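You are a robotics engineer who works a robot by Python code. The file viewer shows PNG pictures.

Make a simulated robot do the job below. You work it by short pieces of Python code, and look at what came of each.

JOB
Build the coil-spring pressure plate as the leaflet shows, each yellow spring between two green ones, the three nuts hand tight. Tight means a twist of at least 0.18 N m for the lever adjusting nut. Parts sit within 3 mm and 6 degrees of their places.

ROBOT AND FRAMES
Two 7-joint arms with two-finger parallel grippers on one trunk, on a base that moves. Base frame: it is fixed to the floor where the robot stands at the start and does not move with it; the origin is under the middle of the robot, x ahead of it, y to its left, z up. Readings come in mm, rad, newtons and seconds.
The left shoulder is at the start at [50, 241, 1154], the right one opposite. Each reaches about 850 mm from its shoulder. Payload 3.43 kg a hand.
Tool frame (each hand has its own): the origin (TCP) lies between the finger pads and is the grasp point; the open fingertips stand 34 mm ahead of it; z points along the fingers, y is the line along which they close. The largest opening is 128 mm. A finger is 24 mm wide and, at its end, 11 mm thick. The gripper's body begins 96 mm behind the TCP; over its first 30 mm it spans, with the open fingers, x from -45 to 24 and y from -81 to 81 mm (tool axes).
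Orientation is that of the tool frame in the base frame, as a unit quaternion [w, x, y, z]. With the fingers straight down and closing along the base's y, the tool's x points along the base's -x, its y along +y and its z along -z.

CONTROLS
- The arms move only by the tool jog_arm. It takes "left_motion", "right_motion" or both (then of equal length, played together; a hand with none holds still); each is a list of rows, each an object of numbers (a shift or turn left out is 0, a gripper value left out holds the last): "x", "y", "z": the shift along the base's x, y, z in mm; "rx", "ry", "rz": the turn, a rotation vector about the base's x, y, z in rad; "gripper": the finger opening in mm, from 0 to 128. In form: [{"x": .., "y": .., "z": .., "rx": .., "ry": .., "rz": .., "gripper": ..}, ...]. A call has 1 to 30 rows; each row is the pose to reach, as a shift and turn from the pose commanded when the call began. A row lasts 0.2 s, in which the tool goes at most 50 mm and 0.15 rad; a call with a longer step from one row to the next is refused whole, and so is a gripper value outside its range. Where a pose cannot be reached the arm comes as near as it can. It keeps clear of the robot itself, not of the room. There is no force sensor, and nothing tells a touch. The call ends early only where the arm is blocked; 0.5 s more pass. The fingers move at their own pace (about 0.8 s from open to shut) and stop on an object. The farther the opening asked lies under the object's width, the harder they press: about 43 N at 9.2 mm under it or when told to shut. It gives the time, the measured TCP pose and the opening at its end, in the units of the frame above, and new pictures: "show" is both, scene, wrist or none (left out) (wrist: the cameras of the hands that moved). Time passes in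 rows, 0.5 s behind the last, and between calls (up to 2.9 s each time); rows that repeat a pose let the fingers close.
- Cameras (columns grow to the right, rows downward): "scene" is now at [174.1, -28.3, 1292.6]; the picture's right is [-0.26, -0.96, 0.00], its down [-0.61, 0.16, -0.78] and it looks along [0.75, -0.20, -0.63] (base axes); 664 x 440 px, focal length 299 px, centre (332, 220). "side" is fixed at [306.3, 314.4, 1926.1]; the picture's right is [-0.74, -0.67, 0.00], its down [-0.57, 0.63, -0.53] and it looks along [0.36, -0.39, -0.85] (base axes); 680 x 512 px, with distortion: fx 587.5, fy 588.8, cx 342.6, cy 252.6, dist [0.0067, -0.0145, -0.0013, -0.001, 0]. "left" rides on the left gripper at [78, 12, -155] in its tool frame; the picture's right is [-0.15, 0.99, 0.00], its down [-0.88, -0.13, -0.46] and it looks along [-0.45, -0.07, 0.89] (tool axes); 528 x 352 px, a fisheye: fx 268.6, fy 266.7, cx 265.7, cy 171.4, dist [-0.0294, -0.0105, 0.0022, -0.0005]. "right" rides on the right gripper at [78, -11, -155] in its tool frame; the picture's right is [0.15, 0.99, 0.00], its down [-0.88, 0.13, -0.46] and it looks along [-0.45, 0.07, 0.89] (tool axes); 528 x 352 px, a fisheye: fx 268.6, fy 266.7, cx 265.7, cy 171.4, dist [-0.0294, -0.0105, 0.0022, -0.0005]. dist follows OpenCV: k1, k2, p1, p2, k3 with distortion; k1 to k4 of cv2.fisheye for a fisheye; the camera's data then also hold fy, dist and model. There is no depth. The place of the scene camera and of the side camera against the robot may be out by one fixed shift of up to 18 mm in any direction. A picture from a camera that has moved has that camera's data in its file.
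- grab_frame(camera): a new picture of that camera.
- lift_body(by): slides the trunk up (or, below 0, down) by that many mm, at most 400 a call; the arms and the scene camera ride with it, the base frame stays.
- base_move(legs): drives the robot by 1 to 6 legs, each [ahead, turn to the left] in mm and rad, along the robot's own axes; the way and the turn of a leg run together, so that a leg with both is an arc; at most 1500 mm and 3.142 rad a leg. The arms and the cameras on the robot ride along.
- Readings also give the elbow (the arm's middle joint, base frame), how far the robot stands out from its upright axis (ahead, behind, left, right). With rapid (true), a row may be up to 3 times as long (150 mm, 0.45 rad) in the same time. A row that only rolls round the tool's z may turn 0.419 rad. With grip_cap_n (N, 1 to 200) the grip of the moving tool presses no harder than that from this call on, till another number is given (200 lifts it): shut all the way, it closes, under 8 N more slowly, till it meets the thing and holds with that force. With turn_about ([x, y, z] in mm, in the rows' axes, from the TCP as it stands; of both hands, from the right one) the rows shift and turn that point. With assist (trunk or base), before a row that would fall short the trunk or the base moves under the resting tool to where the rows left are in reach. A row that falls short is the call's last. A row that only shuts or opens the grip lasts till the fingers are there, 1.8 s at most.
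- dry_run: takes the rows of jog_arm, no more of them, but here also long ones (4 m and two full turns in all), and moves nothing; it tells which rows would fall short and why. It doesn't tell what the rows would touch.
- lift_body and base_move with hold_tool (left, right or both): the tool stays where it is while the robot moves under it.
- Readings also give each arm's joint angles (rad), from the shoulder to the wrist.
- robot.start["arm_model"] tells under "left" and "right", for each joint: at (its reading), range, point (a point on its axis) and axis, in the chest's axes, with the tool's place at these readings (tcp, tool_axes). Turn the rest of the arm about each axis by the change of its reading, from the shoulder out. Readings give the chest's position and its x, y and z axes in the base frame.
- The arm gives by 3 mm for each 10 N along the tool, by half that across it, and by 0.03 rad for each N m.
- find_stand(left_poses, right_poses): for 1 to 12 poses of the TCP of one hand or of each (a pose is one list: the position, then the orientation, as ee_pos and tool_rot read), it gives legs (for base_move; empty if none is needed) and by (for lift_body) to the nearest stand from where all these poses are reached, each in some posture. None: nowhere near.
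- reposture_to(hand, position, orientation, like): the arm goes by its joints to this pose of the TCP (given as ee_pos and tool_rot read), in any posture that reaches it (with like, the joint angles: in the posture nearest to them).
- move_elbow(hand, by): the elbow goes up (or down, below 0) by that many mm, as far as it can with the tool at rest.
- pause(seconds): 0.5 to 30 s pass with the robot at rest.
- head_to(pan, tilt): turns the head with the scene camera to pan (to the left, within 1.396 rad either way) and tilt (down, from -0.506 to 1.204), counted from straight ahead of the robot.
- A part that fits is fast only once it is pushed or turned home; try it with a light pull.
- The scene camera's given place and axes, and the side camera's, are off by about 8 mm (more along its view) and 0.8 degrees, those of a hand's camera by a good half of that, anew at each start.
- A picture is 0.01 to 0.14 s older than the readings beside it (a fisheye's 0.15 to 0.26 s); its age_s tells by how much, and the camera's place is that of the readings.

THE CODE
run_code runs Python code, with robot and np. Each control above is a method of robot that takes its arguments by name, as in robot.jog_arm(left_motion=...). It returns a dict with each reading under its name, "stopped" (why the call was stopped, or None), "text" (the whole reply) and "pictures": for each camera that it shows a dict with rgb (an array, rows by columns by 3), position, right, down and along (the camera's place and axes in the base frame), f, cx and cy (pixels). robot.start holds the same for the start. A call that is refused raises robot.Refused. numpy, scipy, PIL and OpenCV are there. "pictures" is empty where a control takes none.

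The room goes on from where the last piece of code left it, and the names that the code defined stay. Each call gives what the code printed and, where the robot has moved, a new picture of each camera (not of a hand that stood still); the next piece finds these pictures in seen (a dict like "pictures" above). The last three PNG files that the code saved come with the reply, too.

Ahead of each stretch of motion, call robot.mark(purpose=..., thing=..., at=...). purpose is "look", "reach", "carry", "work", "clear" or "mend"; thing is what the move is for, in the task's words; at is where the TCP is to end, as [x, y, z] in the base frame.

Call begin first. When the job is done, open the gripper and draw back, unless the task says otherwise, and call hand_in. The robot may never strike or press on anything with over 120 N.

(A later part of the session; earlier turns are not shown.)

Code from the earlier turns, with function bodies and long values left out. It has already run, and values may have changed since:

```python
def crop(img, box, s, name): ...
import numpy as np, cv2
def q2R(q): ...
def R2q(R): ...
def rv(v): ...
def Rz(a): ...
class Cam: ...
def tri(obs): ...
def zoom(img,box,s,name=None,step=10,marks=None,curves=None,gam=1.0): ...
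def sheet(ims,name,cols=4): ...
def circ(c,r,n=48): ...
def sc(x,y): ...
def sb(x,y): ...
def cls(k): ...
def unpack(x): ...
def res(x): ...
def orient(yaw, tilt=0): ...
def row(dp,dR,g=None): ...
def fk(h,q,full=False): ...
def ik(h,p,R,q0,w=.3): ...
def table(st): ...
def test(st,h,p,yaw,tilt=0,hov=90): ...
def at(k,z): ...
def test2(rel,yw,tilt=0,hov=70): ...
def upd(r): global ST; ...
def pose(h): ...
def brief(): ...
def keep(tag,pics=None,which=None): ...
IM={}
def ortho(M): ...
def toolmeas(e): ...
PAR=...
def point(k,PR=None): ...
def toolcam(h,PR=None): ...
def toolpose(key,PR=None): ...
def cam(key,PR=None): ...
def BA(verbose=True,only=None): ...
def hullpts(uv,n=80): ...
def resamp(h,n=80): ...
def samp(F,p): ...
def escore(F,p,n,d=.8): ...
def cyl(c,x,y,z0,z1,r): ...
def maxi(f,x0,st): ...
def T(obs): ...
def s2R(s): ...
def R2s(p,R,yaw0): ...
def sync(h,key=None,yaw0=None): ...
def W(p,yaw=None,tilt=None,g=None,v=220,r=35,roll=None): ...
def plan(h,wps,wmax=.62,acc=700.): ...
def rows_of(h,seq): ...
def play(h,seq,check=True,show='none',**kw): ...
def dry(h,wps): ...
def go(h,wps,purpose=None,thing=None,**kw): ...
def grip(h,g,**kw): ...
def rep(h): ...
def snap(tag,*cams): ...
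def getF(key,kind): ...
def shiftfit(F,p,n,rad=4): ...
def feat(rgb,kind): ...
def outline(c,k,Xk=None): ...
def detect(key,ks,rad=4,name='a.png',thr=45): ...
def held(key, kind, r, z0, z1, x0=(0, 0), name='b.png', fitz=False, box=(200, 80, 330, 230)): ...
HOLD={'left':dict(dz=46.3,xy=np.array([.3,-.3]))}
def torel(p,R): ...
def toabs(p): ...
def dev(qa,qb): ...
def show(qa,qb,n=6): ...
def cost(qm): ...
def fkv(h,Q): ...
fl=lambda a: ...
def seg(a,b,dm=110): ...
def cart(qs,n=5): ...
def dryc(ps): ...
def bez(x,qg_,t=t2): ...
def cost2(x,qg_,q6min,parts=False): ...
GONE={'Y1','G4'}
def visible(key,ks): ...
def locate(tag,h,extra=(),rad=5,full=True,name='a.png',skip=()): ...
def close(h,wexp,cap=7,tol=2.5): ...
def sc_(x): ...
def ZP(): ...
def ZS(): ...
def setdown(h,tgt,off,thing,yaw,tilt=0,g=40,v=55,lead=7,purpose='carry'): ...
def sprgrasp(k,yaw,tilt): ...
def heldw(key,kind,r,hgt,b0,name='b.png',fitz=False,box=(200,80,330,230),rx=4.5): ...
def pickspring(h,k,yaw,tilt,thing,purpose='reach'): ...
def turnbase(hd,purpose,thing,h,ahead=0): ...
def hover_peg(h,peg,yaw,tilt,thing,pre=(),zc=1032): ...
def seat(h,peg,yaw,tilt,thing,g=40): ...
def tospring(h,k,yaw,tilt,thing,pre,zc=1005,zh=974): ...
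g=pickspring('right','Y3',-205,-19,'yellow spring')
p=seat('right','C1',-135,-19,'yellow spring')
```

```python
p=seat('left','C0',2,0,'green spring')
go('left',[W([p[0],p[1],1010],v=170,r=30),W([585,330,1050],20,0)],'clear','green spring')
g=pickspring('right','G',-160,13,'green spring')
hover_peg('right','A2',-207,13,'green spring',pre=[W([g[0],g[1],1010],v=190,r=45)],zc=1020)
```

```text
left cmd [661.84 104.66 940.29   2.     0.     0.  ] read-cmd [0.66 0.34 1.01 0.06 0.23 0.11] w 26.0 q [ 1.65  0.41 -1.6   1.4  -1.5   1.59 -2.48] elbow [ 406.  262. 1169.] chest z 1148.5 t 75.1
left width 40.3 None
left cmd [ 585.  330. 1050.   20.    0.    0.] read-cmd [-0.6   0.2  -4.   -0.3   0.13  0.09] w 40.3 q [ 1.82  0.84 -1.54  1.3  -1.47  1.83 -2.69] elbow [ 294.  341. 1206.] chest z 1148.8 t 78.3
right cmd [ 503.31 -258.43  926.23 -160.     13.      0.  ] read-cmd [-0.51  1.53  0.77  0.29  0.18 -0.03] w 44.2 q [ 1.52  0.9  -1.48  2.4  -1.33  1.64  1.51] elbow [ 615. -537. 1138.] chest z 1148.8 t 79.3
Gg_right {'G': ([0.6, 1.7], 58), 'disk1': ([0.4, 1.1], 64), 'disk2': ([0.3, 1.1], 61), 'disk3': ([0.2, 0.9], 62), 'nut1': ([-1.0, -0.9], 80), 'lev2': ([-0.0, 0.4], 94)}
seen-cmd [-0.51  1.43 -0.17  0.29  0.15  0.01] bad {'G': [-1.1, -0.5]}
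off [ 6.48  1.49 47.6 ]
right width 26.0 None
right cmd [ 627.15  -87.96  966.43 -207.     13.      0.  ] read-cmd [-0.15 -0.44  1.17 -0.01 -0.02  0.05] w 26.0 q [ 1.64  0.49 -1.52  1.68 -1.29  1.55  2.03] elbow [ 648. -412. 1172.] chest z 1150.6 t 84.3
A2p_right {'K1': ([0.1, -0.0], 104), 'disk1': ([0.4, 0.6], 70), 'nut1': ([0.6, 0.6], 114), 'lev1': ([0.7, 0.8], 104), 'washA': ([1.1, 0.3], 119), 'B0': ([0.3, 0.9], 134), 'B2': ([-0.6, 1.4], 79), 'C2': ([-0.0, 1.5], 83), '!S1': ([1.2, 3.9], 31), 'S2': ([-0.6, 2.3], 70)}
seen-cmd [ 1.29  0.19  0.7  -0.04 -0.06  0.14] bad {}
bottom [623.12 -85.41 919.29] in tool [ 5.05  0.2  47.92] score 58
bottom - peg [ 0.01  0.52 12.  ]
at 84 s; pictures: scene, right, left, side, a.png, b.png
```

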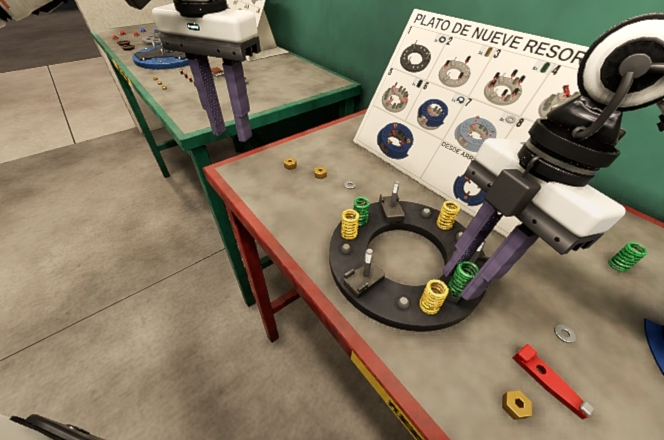

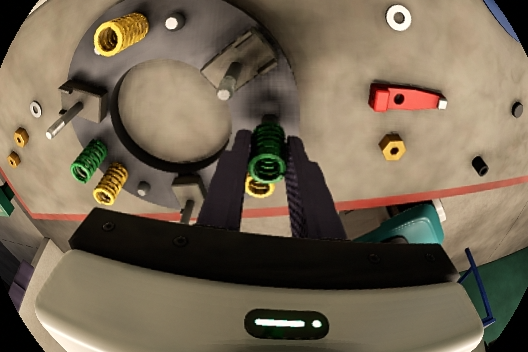

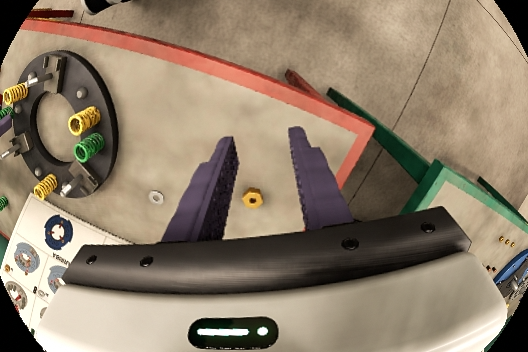

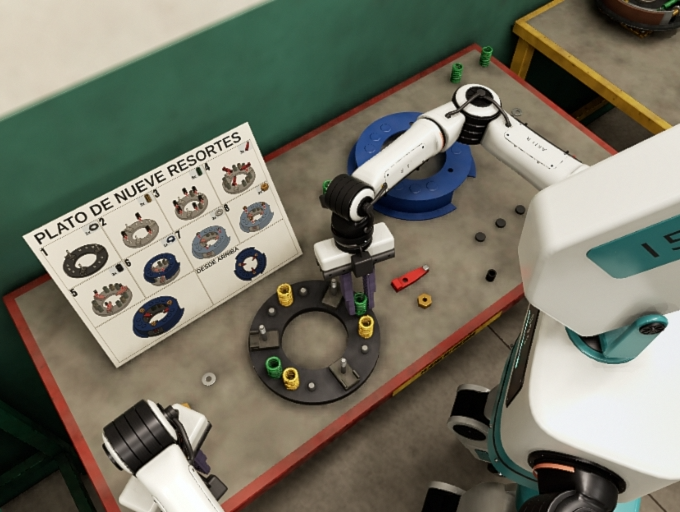

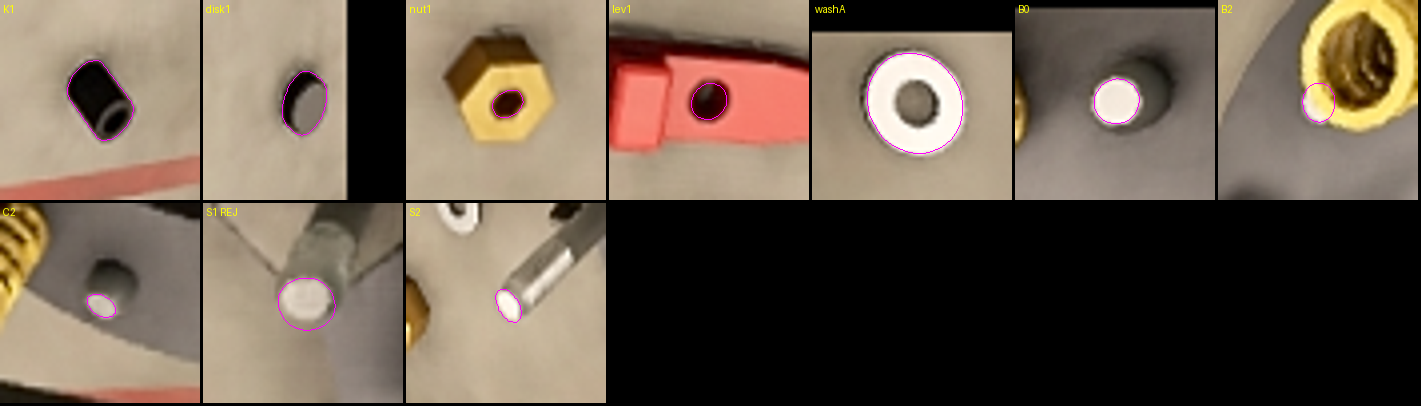

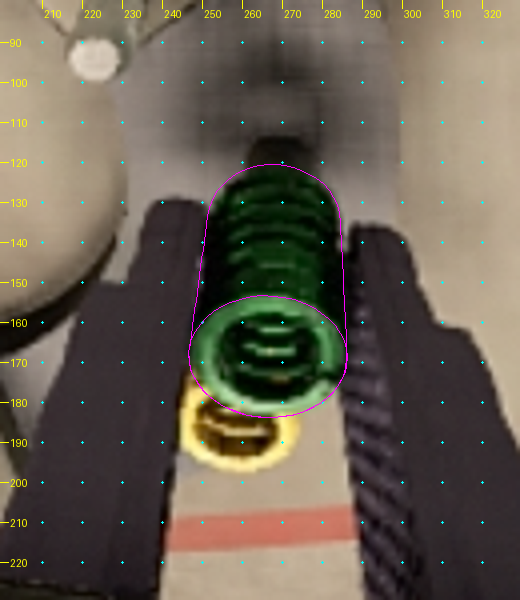

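```python
IM['A2p_right']['obs'].pop('B2',None)
p=seat('right','A2',-207,13,'green spring')
tospring('right','G5',-205,-21,'green spring',[W([p[0],p[1],1012],v=170,r=30)])
```

```text
right cmd [ 627.72  -88.17  942.82 -207.     13.      0.  ] read-cmd [-1.42  0.67  4.18  0.11  0.12 -0.05] w 26.0 q [ 1.62  0.5  -1.56  1.7  -1.32  1.5   2.02] elbow [ 648. -411. 1160.] chest z 1149.0 t 85.3
right width 40.3 None
right cmd [ 880.65 -752.75  974.   -205.    -21.      0.  ] read-cmd [-2.45  0.45  0.7  -0.09  0.19 -0.39] w 44.2 q [ 1.66  1.41 -1.51  0.88 -1.75  1.35  0.27] elbow [ 514. -647. 1157.] chest z 1150.8 t 90.5
G5h_right {'G5': ([0.1, 0.5], 84), 'G6': ([-1.0, 0.5], 77)}
seen-cmd [-1.88  0.63  0.95 -0.17  0.23 -0.38] bad {}
at 91 s; pictures: scene, right, side, a.png
```

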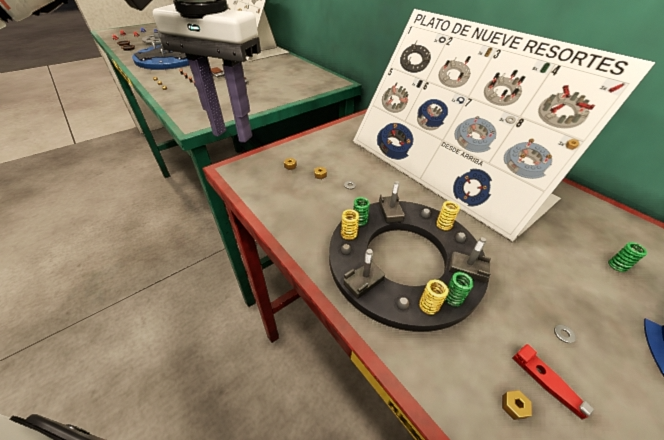

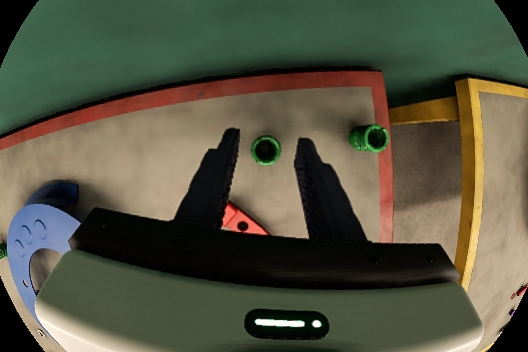

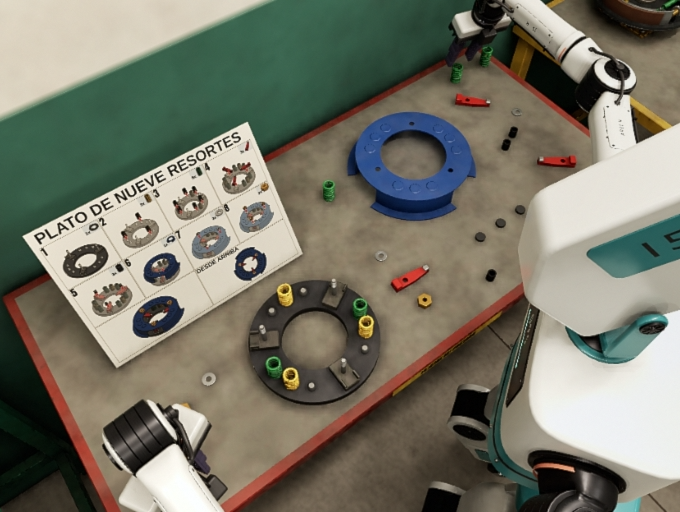

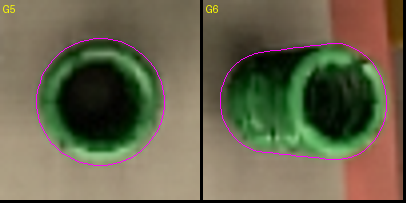

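```python
g=pickspring('right','G5',-205,-21,'green spring')
hover_peg('right','C2',-147,-21,'green spring',pre=[W([g[0]-4,g[1]+2,1018],v=190,r=45)])
```

```text
right cmd [ 880.42 -752.84  925.93 -205.    -21.      0.  ] read-cmd [ 0.38 -2.06 -0.73 -0.04 -0.11 -0.08] w 44.2 q [ 1.53  1.42 -1.54  0.89 -1.67  1.2   0.29] elbow [ 511. -648. 1149.] chest z 1150.8 t 91.5
G5g_right {'G5': ([0.9, -1.1], 59), 'G6': ([1.9, 0.3], 70)}
seen-cmd [ 0.01 -1.1  -1.25 -0.1  -0.19 -0.19] bad {}
off [-10.36  -0.86  45.24]
right width 25.9 None
right cmd [ 585.69   77.08  965.16 -147.    -21.      0.  ] read-cmd [ 0.71 -0.08  1.94  0.19 -0.17  0.42] w 25.9 q [ 1.72 -0.04 -1.6   1.59 -1.78  1.49  1.43] elbow [ 618. -253. 1195.] chest z 1149.0 t 98.9
C2p_right {'B0': ([-0.4, -0.3], 86), 'B2': ([-0.4, -0.3], 89), '!S1': ([0.1, -0.5], 41), '!S2': ([-0.0, -0.3], 42)}
seen-cmd [ 0.52 -0.77  1.38  0.04 -0.12  0.36] bad {}
bottom [592.28  79.37 920.6 ] in tool [-10.24   0.46  45.29] score 95
bottom - peg [ 1.1  -1.3  13.34]
at 99 s; pictures: scene, right, side, a.png, b.png
```

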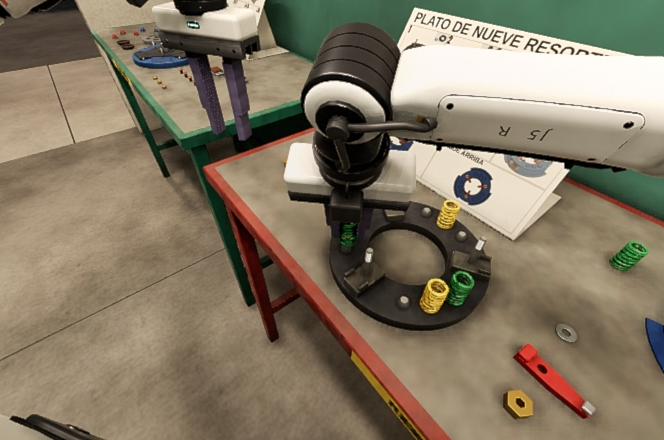

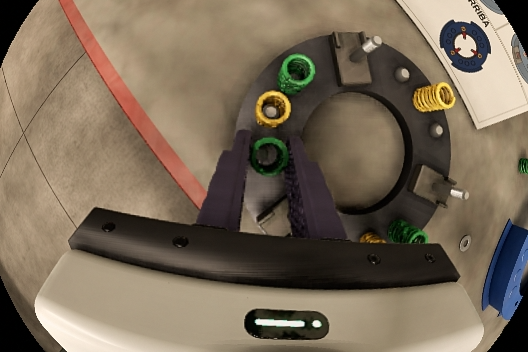

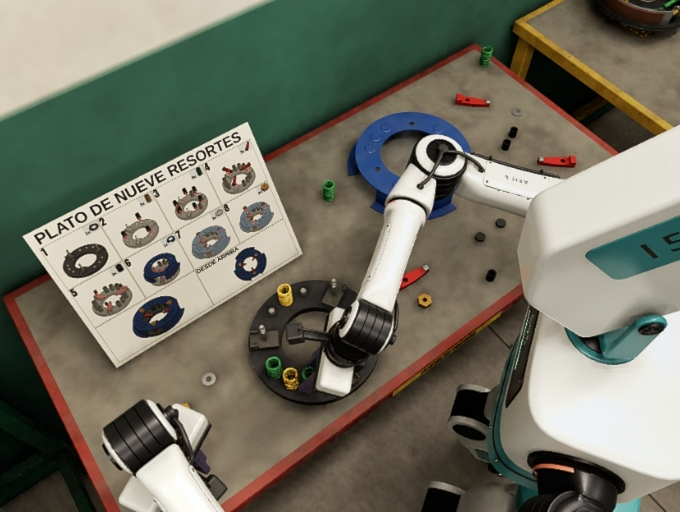

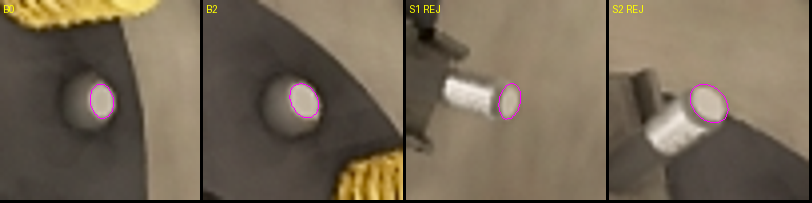

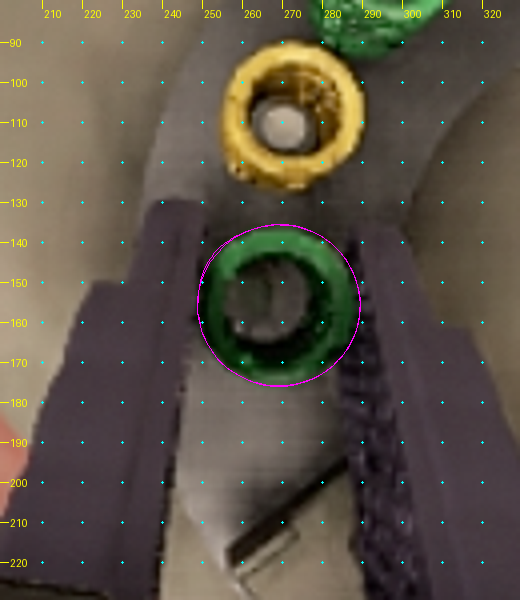

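```python
p=seat('right','C2',-147,-21,'green spring',g=37)
tospring('right','G6',-215,-31,'green spring',[W([p[0],p[1],1020],v=170,r=20)],zh=972)
```

```text
right cmd [ 585.52   77.26  940.91 -147.    -21.      0.  ] read-cmd [ 0.88  1.44  3.09 -0.22 -0.24 -0.36] w 25.9 q [ 1.68 -0.04 -1.63  1.59 -1.83  1.45  1.45] elbow [ 618. -252. 1186.] chest z 1149.2 t 99.9
right width 37.2 None
right cmd [ 859.58 -851.76  972.   -215.    -31.      0.  ] read-cmd [1.42 1.06 0.4  0.33 0.16 0.34] w 44.2 q [ 1.61  1.51 -1.5   0.81 -1.8   1.14  0.29] elbow [ 484. -661. 1148.] chest z 1148.9 t 106.2
G6h_right {'G6': ([-1.6, -0.5], 91)}
seen-cmd [0.51 0.16 0.25 0.28 0.23 0.2 ] bad {}
at 106 s; pictures: scene, right, side, a.png
```

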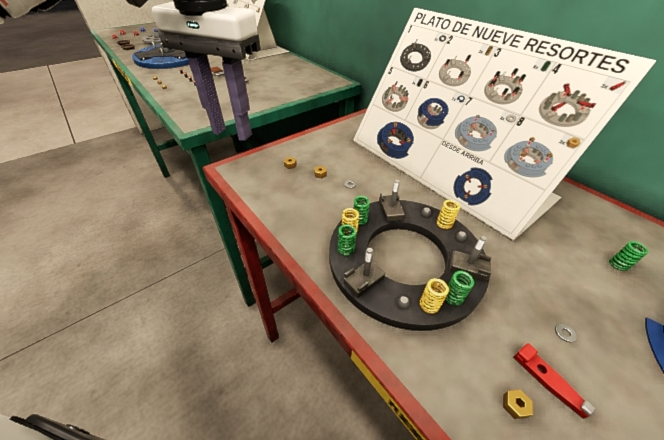

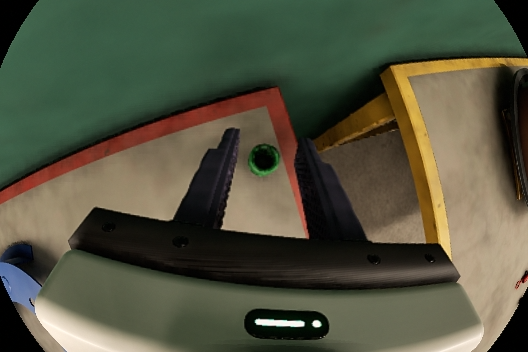

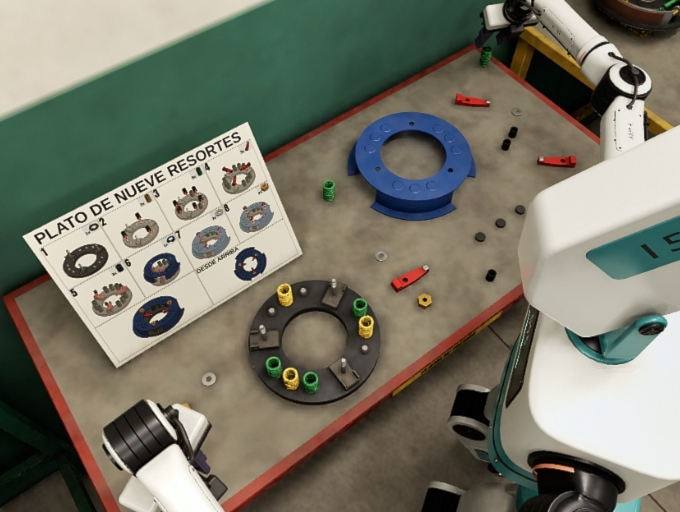

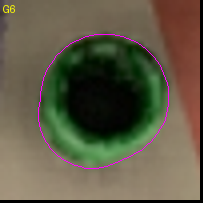

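```python
g=pickspring('right','G6',-215,-31,'green spring')
hover_peg('right','B0',-106,-31,'green spring',pre=[W([g[0]-6,g[1]+4,1015],v=190,r=45)],zc=1035)
```

```text
right cmd [ 859.75 -851.55  924.55 -215.    -31.      0.  ] read-cmd [-0.05 -0.15 -0.55  0.   -0.05 -0.31] w 44.2 q [ 1.48  1.52 -1.57  0.83 -1.68  0.99  0.33] elbow [ 481. -668. 1145.] chest z 1148.9 t 107.2
G6g_right {'G6': ([0.1, 0.7], 76)}
seen-cmd [-0.63  0.26 -0.29 -0.04 -0.01 -0.3 ] bad {}
off [-13.97   0.08  44.52]
right width 25.9 None
right cmd [ 734.14  -57.53  964.67 -106.    -31.      0.  ] read-cmd [ 1.56  0.23  0.23 -0.36 -0.26  0.07] w 25.9 q [ 1.55  0.69 -1.49  1.76 -1.66  1.1   0.17] elbow [ 638. -469. 1144.] chest z 1148.9 t 114.3
B0p_right {'A0': ([0.6, -0.3], 120), 'B2': ([0.9, -0.1], 97), 'S0': ([0.6, -0.5], 87), 'S2': ([1.0, -0.5], 67)}
seen-cmd [ 0.88 -1.27  0.48 -0.43 -0.26 -0.09] bad {}
bottom [738.96 -47.17 919.84] in tool [-13.02   0.55  45.1 ] score 85
bottom - peg [ 1.72 -0.18 12.51]
at 114 s; pictures: scene, right, side, a.png, b.png
```

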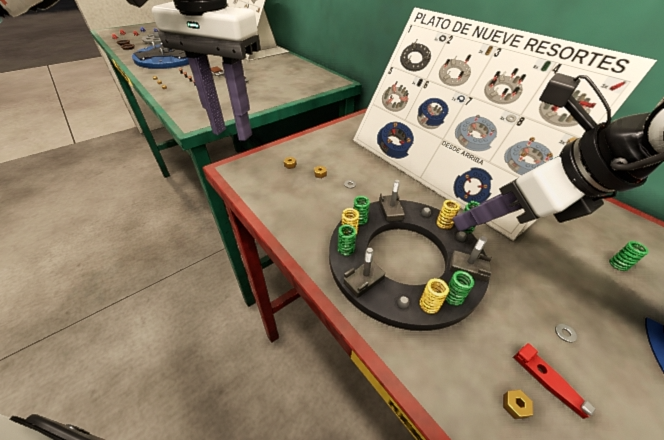

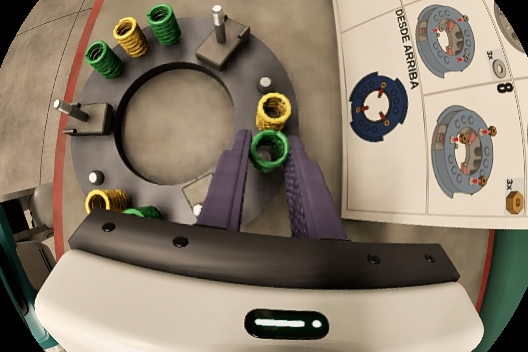

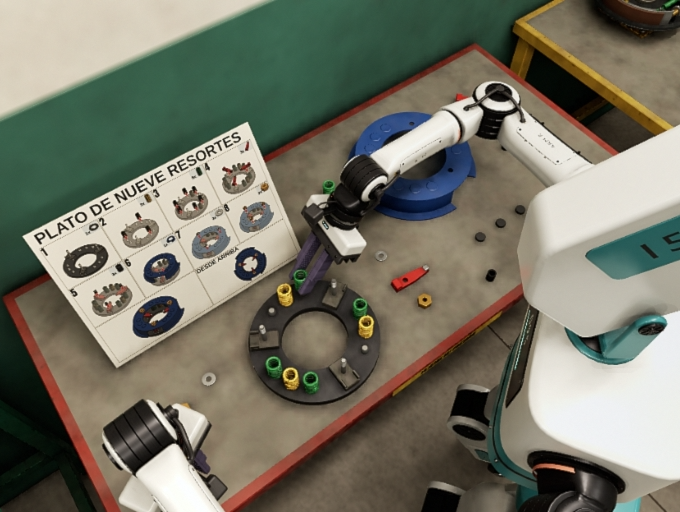

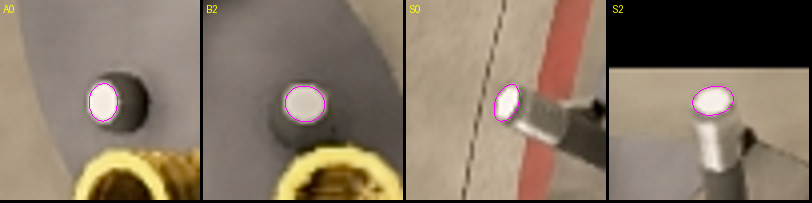

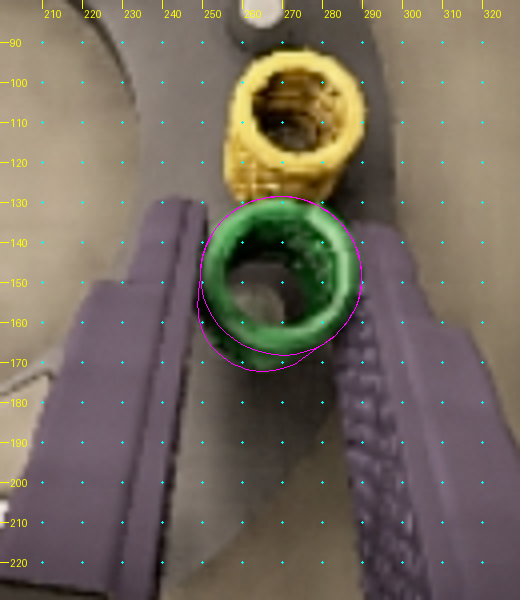

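```python
p=seat('right','B0',-121,-31,'green spring',g=37)
tospring('right','G3',-120,0,'green spring',[W([p[0]-3,p[1]-5,1012],v=170,r=25),W([775,-215,1015],-121,-13,r=50)],zh=972)
```

```text
right cmd [ 731.07  -56.72  940.4  -121.    -31.      0.  ] read-cmd [-0.67  1.32  2.2   0.57 -0.04  0.41] w 26.2 q [ 1.55  0.65 -1.56  1.85 -1.89  1.11  0.59] elbow [ 641. -459. 1144.] chest z 1148.9 t 115.7
right width 36.7 None
right cmd [ 870.85 -264.49  972.   -120.      0.      0.  ] read-cmd [-1.35  2.39  0.6   0.26  0.3  -0.17] w 44.0 q [ 1.68  0.64 -1.57  1.04 -1.53  1.68 -0.28] elbow [ 643. -458. 1178.] chest z 1148.2 t 119.0
G3h_right {'G3': ([0.6, 0.2], 91), 'nut1': ([-0.5, 0.1], 127), 'lev1': ([-0.4, 0.1], 147), 'washA': ([-0.3, 0.2], 106)}
seen-cmd [-0.85  1.73  0.27  0.29  0.21 -0.13] bad {}
at 119 s; pictures: scene, right, side, a.png
```

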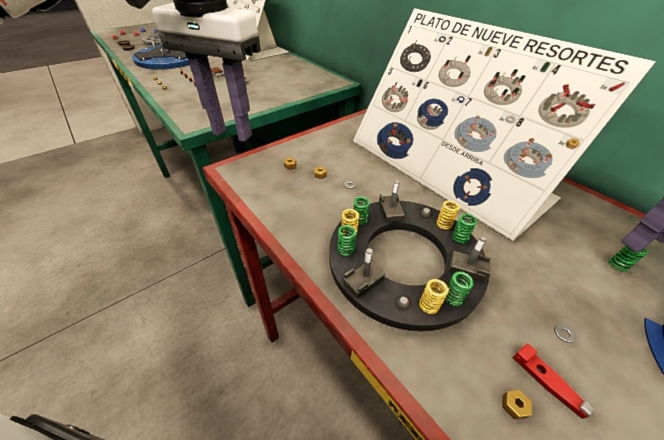

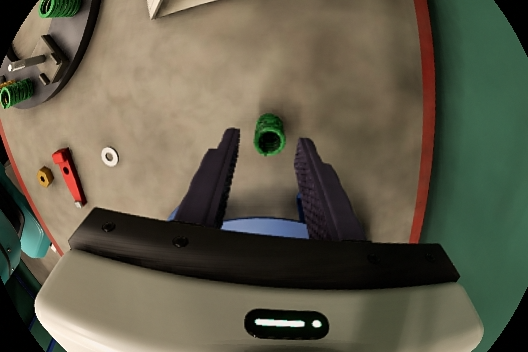

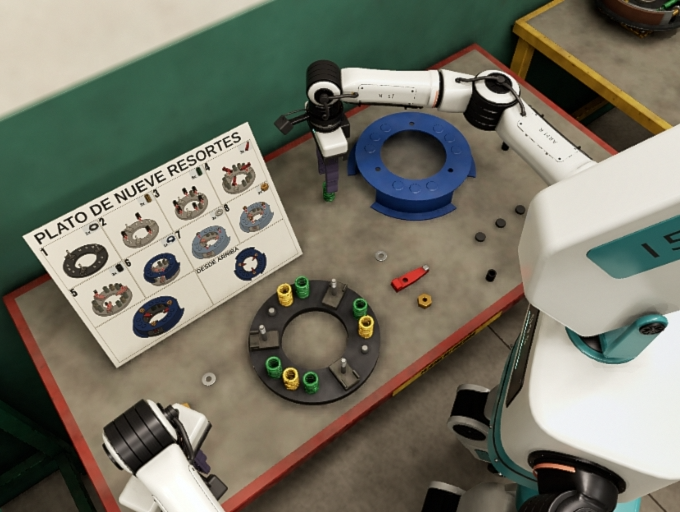

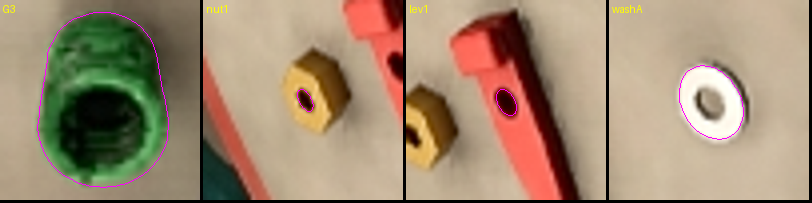

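```python
g=pickspring('right','G3',-120,0,'green spring')
hover_peg('right','B2',-92,0,'green spring',pre=[W([g[0]-4,g[1]-2,1005],v=190,r=40),W([770,-170,1025],-108,r=70)],zc=1022)
```

```text
right cmd [ 871.16 -264.62  927.44 -120.      0.      0.  ] read-cmd [ 0.84  2.22 -0.44 -0.16 -0.06 -0.1 ] w 44.0 q [ 1.6   0.65 -1.58  1.07 -1.56  1.59 -0.27] elbow [ 642. -458. 1156.] chest z 1148.2 t 120.0
G3g_right {'G3': ([0.1, -0.5], 76), 'nut1': ([-0.1, 0.1], 108), 'lev1': ([-0.0, -0.0], 136), 'washA': ([0.1, 0.1], 98)}
seen-cmd [ 0.6   1.86 -0.47 -0.11 -0.1   0.03] bad {}
off [-1.99  0.39 48.03]
right width 26.5 None
right cmd [751.52  27.04 967.41 -92.     0.     0.  ] read-cmd [ 1.08 -0.54 -0.71  0.05  0.16  0.33] w 26.5 q [ 1.67 -0.09 -1.57  0.7  -1.5   1.64 -0.39] elbow [ 612. -238. 1180.] chest z 1148.0 t 126.5
B2p_right {'A0': ([-0.0, 0.4], 110), 'S0': ([-0.3, 0.9], 76), 'S2': ([0.2, 0.1], 59)}
seen-cmd [ 0.96 -0.37 -1.28  0.04  0.18  0.36] bad {}
bottom [753.16  24.14 918.11] in tool [-2.35  0.47 48.03] score 80
bottom - peg [ 1.68 -0.93 10.71]
at 126 s; pictures: scene, right, side, a.png, b.png
```

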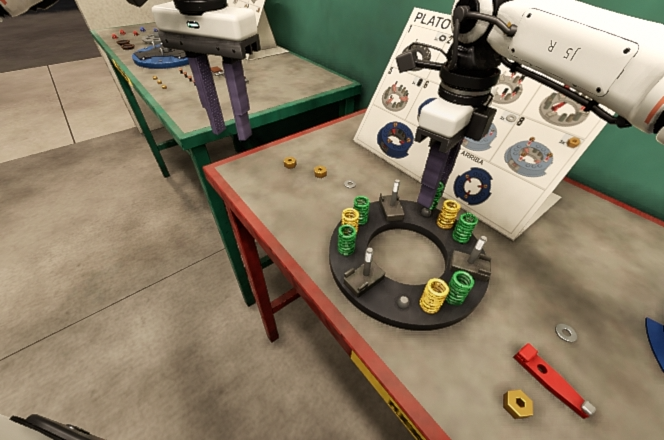

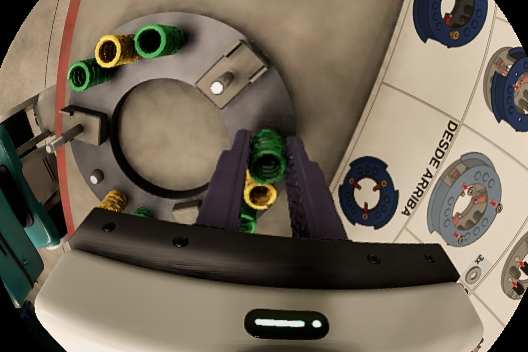

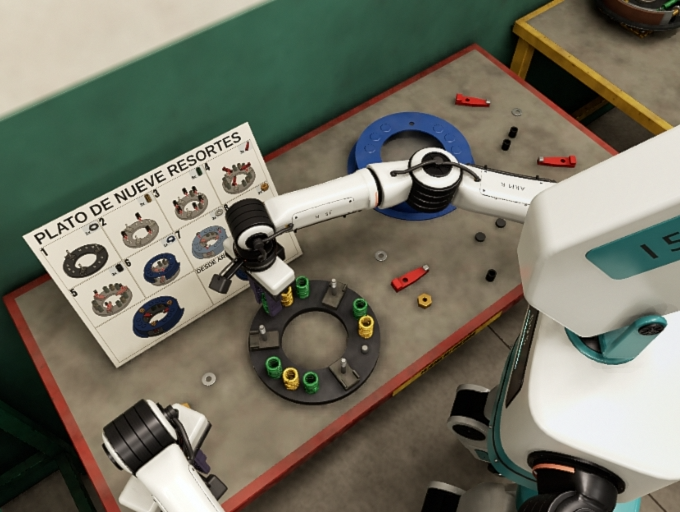

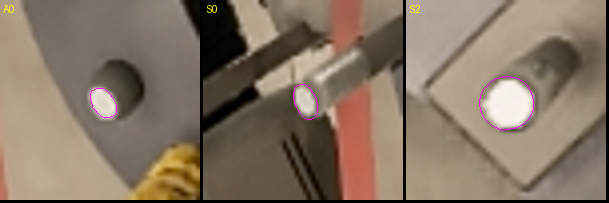

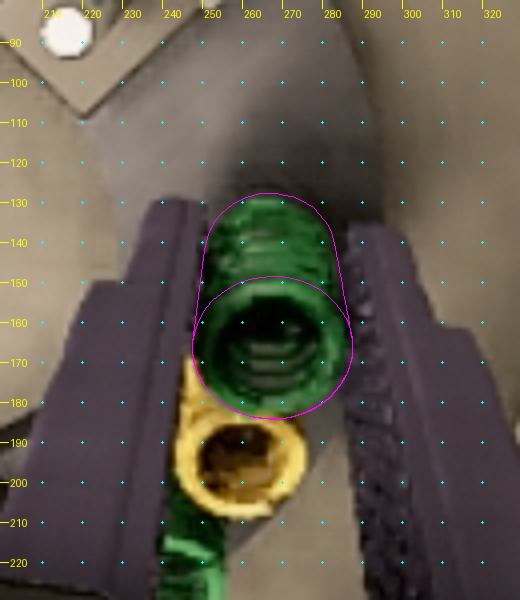

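```python
p=seat('right','B2',-92,0,'green spring',g=38)
tospring('right','G2',-70,-11,'green spring',[W([p[0],p[1],1015],v=170,r=25),W([590,-470,1010],-76,-8,r=110)],zc=1000,zh=972)
```

```text
right cmd [751.32  27.25 943.13 -92.     0.     0.  ] read-cmd [-0.52 -0.65  0.97  0.06 -0.24  0.08] w 26.6 q [ 1.64 -0.07 -1.58  0.74 -1.51  1.61 -0.37] elbow [ 615. -245. 1168.] chest z 1148.0 t 127.4
right width 37.8 None
Traceback (most recent call last):
  File "code53", line 3, in <module>
    tospring('right','G2',-70,-11,'green spring',[W([p[0],p[1],1015],v=170,r=25),W([590,-470,1010],-76,-8,r=110)],zc=1000,zh=972)
    ~~~~~~~~^^^^^^^^^^^^^^^^^^^^^^^^^^^^^^^^^^^^^^^^^^^^^^^^^^^^^^^^^^^^^^^^^^^^^^^^^^^^^^^^^^^^^^^^^^^^^^^^^^^^^^^^^^^^^^^^^^^^^
  File "code43", line 8, in tospring
    if 'every' not in t: raise RuntimeError(t)
                         ^^^^^^^^^^^^^^^^^^^^^
RuntimeError: right hand would fall short: row 20, 21 (row 20: joint 2, 6 at its end (1 is at the shoulder); short by 24.0 mm and 0.0 rad; another posture of the arm reaches the last pose; with assist the robot looks for a place from which the rows are in reach)
at 128 s; pictures: scene, right, side
```

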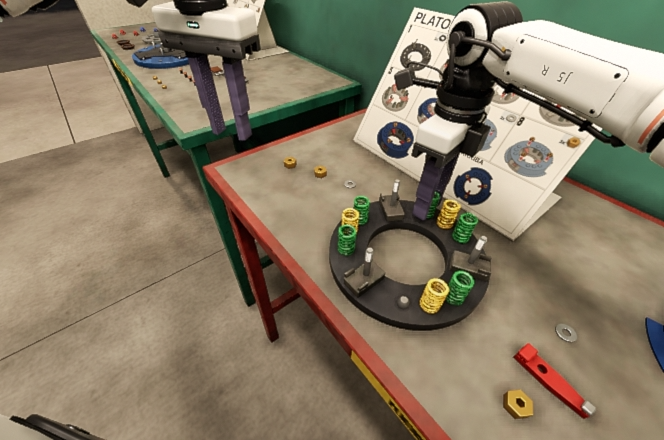

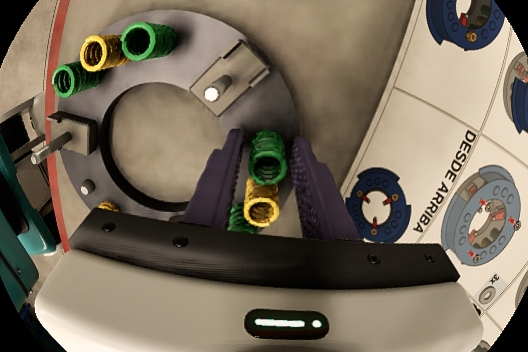

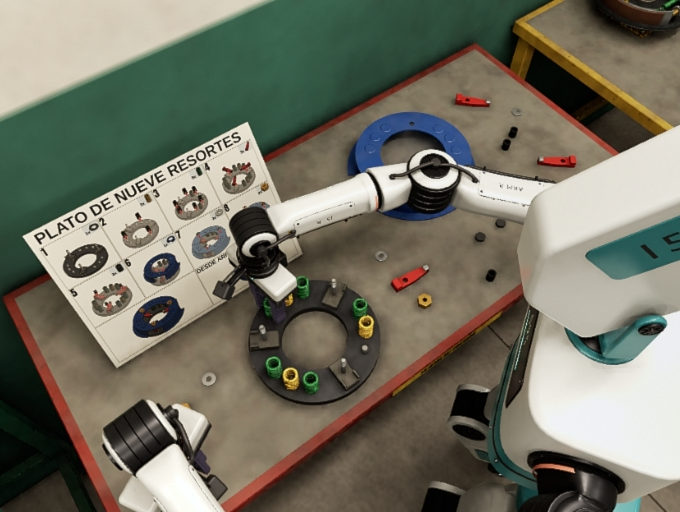

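```python
for yw,tl in((-40,-14),(-30,-18),(-45,-20),(-20,-16),(-190,14),(-200,18)):
    g=sprgrasp('G2',yw,tl)
    wp=[W([p[0],p[1],1015],v=170,r=25),W([590,-470,1010],-92+(yw+92)*.75,tl*.75,r=110),W([g[0],g[1],995],yw,tl,r=25),W([g[0],g[1],972],v=120),W(g)]
    print(yw,tl,len(plan('right',wp)),dry('right',wp)[:170])
```

```text
-40 -14 21 every row is in reach
-30 -18 21 every row is in reach
-45 -20 21 every row is in reach
-20 -16 21 every row is in reach
-190 14 21 every row is in reach
-200 18 21 every row is in reach
at 128 s; pictures: scene, side
```

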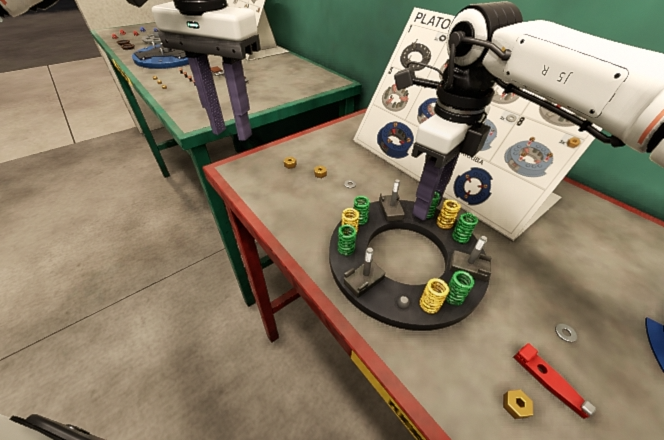

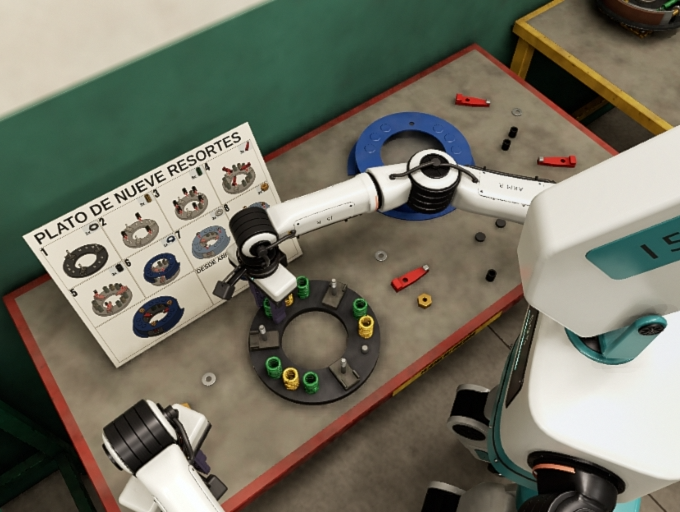

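```python
tospring('right','G2',-40,-14,'green spring',[W([p[0],p[1],1015],v=170,r=25),W([590,-470,1010],-53,-10.5,r=110)],zc=995,zh=972)
```

```text
right cmd [ 440.23 -578.82  972.    -40.    -14.      0.  ] read-cmd [-1.53 -2.58  1.7  -0.06 -0.26  0.19] w 43.9 q [ 1.52  2.52 -1.35  2.34 -1.21  1.83 -2.21] elbow [ 183. -659. 1167.] chest z 1149.4 t 132.5
G2h_right {'G2': ([0.1, 0.1], 91), 'K1': ([-2.0, -0.0], 98), 'disk1': ([-1.6, -0.7], 68), 'disk2': ([-1.2, -0.6], 70), 'lev1': ([-1.8, -0.6], 116), 'washA': ([-1.5, -0.9], 59)}
seen-cmd [-1.86 -3.35  3.5  -0.05 -0.28  0.25] bad {}
at 132 s; pictures: scene, right, side, a.png
```

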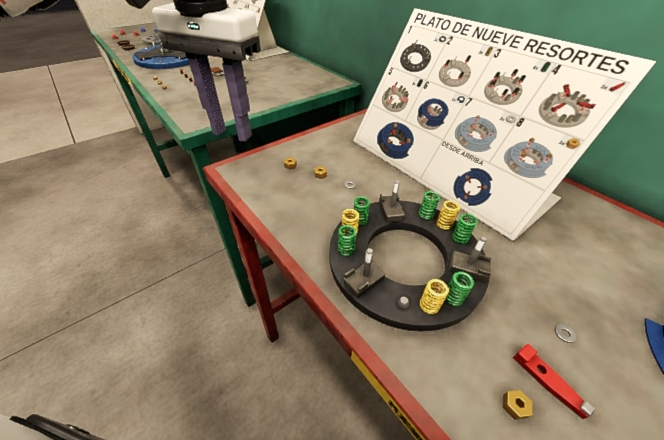

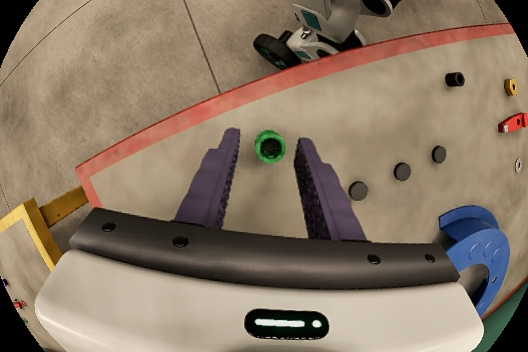

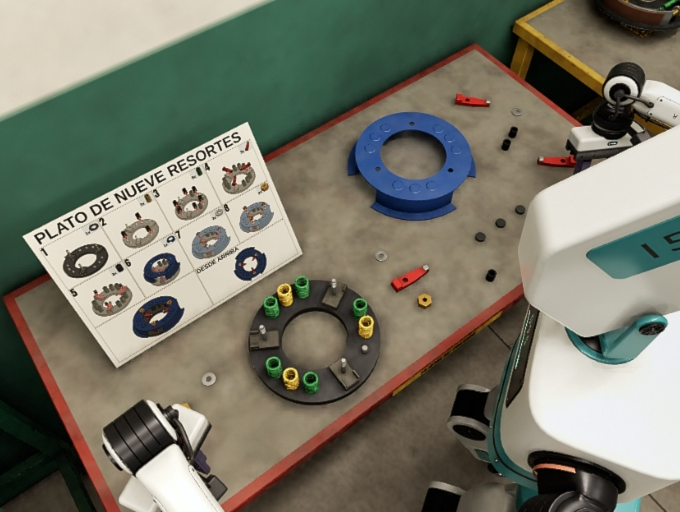

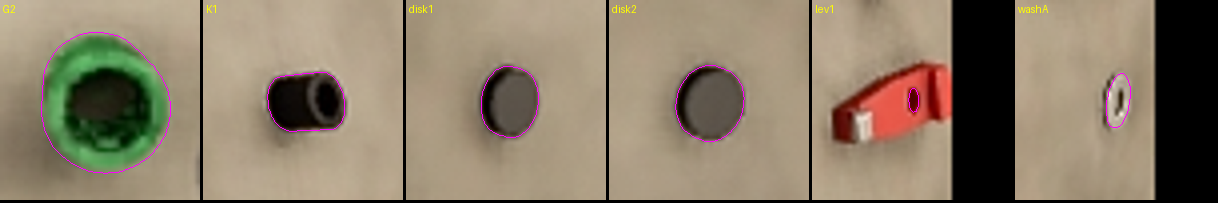

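```python
g=pickspring('right','G2',-40,-14,'green spring')
hover_peg('right','A0',-53,-14,'green spring',pre=[W([g[0]+3,g[1],990],v=190,r=35),W([575,-470,1020],-44,r=100)],zc=1022)
```

```text
right cmd [ 440.43 -578.79  926.74  -40.    -14.      0.  ] read-cmd [ 1.57  2.19 -2.54  0.4   0.16 -0.22] w 43.9 q [ 1.53  2.51 -1.53  2.37 -1.35  1.71 -2.22] elbow [ 191. -658. 1158.] chest z 1145.6 t 133.5
G2g_right {'G2': ([0.5, -0.5], 93), 'K1': ([1.1, -0.3], 98), 'disk1': ([1.5, 0.1], 65), 'disk2': ([1.5, 0.3], 62)}
seen-cmd [ 1.88  0.82 -4.51  0.33  0.17 -0.36] bad {}
off [-4.78 -1.53 43.52]
right width 26.4 None
right cmd [571.43 -42.25 962.67 -53.   -14.     0.  ] read-cmd [-1.83  1.45  0.33 -0.04 -0.33 -0.09] w 26.4 q [ 1.41  0.37 -1.25  1.84 -1.55  1.63 -0.4 ] elbow [ 647. -372. 1108.] chest z 1148.3 t 139.5
A0p_right {'S0': ([1.8, 1.3], 65), '!S2': ([-4.0, -1.1], 37)}
seen-cmd [-3.14  0.6   0.65 -0.12 -0.31 -0.02] bad {}
bottom [565.1  -36.64 919.97] in tool [-4.98  0.47 43.47] score 98
bottom - peg [-2.86  0.86 12.59]
at 139 s; pictures: scene, right, side, a.png, b.png
```

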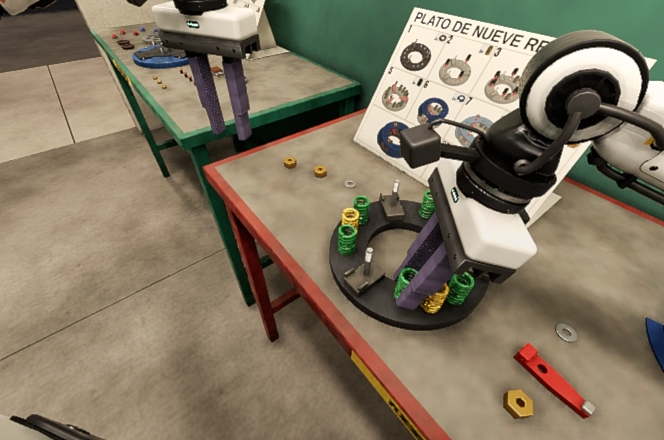

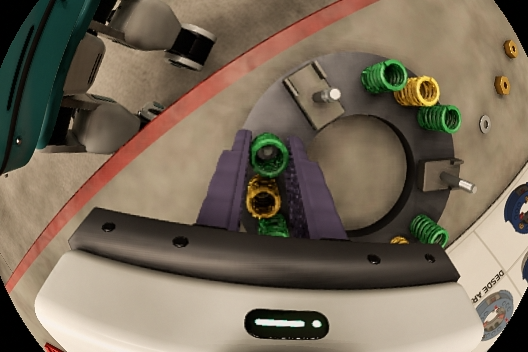

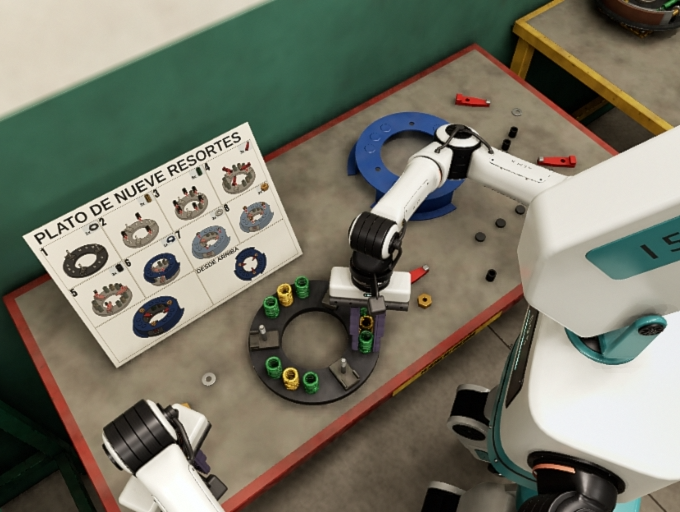

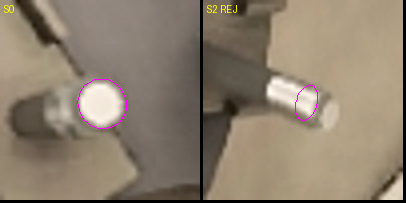

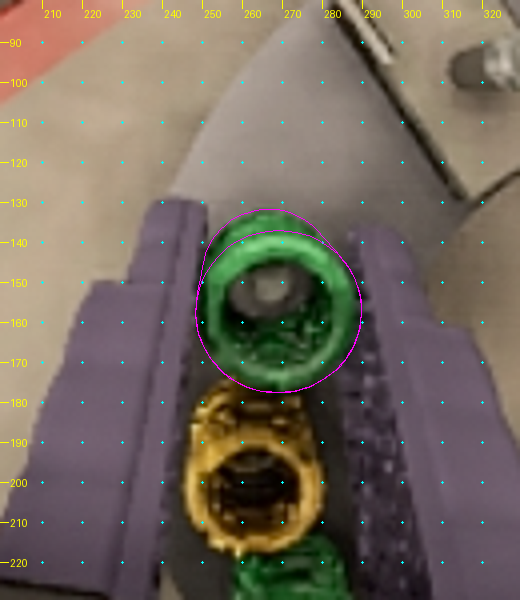

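```python
p=seat('right','A0',-53,-14,'green spring',g=38)
def ZTab(): return PAR['z_peg'][0]-28.9
LEVDIR={'lev1':-104.5,'lev2':42.,'lev3':-151.}
def levgrasp(k,yaw,tilt,along=0,clear=1.2):
    c=point(k); R=orient(yaw,tilt); d=np.radians(LEVDIR[k]); tipc=np.array([c[0]+along*np.cos(d),c[1]+along*np.sin(d),ZTab()+clear+11.5*abs(np.sin(np.radians(tilt)))])
    return tipc-R@[0,0,34.2]
g=levgrasp('lev1',-104.5,-19); print(g,ZTab())
wp=[W([p[0],p[1],1005],v=170,r=25),W([g[0],g[1],1000],-104.5,-19,g=38,r=30),W([g[0],g[1],g[2]+27],v=120)]
print(dry('right',wp+[W(g)]))
go('right',wp,'reach','lever')
locate('lev1h','right')
snap('sp','scene','side')
zoom(IM['lev1h_right']['p']['rgb'],(210,95,330,235),8,'b.png',gam=.8)
zoom(IM['sp_side']['p']['rgb'],(240,265,390,410),7,'c.png',gam=.8,step=0)
```

```text
right cmd [571.26 -42.27 938.47 -53.   -14.     0.  ] read-cmd [ 0.24  0.77  3.73 -0.13  0.13  0.  ] w 26.4 q [ 1.38  0.37 -1.28  1.83 -1.59  1.61 -0.42] elbow [ 648. -376. 1096.] chest z 1147.7 t 140.4
right width 38.3 None
[ 606.07 -220.34  915.76] 878.4811258194386
every row is in reach
right cmd [ 606.07 -220.34  942.76 -104.5   -19.      0.  ] read-cmd [ 1.03  1.34  1.84 -0.14  0.36 -0.43] w 38.3 q [ 1.23  1.1  -1.11  2.37 -1.66  1.47  0.27] elbow [ 574. -586. 1102.] chest z 1147.4 t 143.8
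lev1h_right {'nut1': ([0.2, 0.1], 123), 'lev1': ([1.6, -0.1], 66), 'washA': ([1.2, 0.6], 52)}
seen-cmd [ 0.52  0.64  0.3  -0.14  0.34 -0.41] bad {}
at 144 s; pictures: scene, right, side, a.png, b.png, c.png
```

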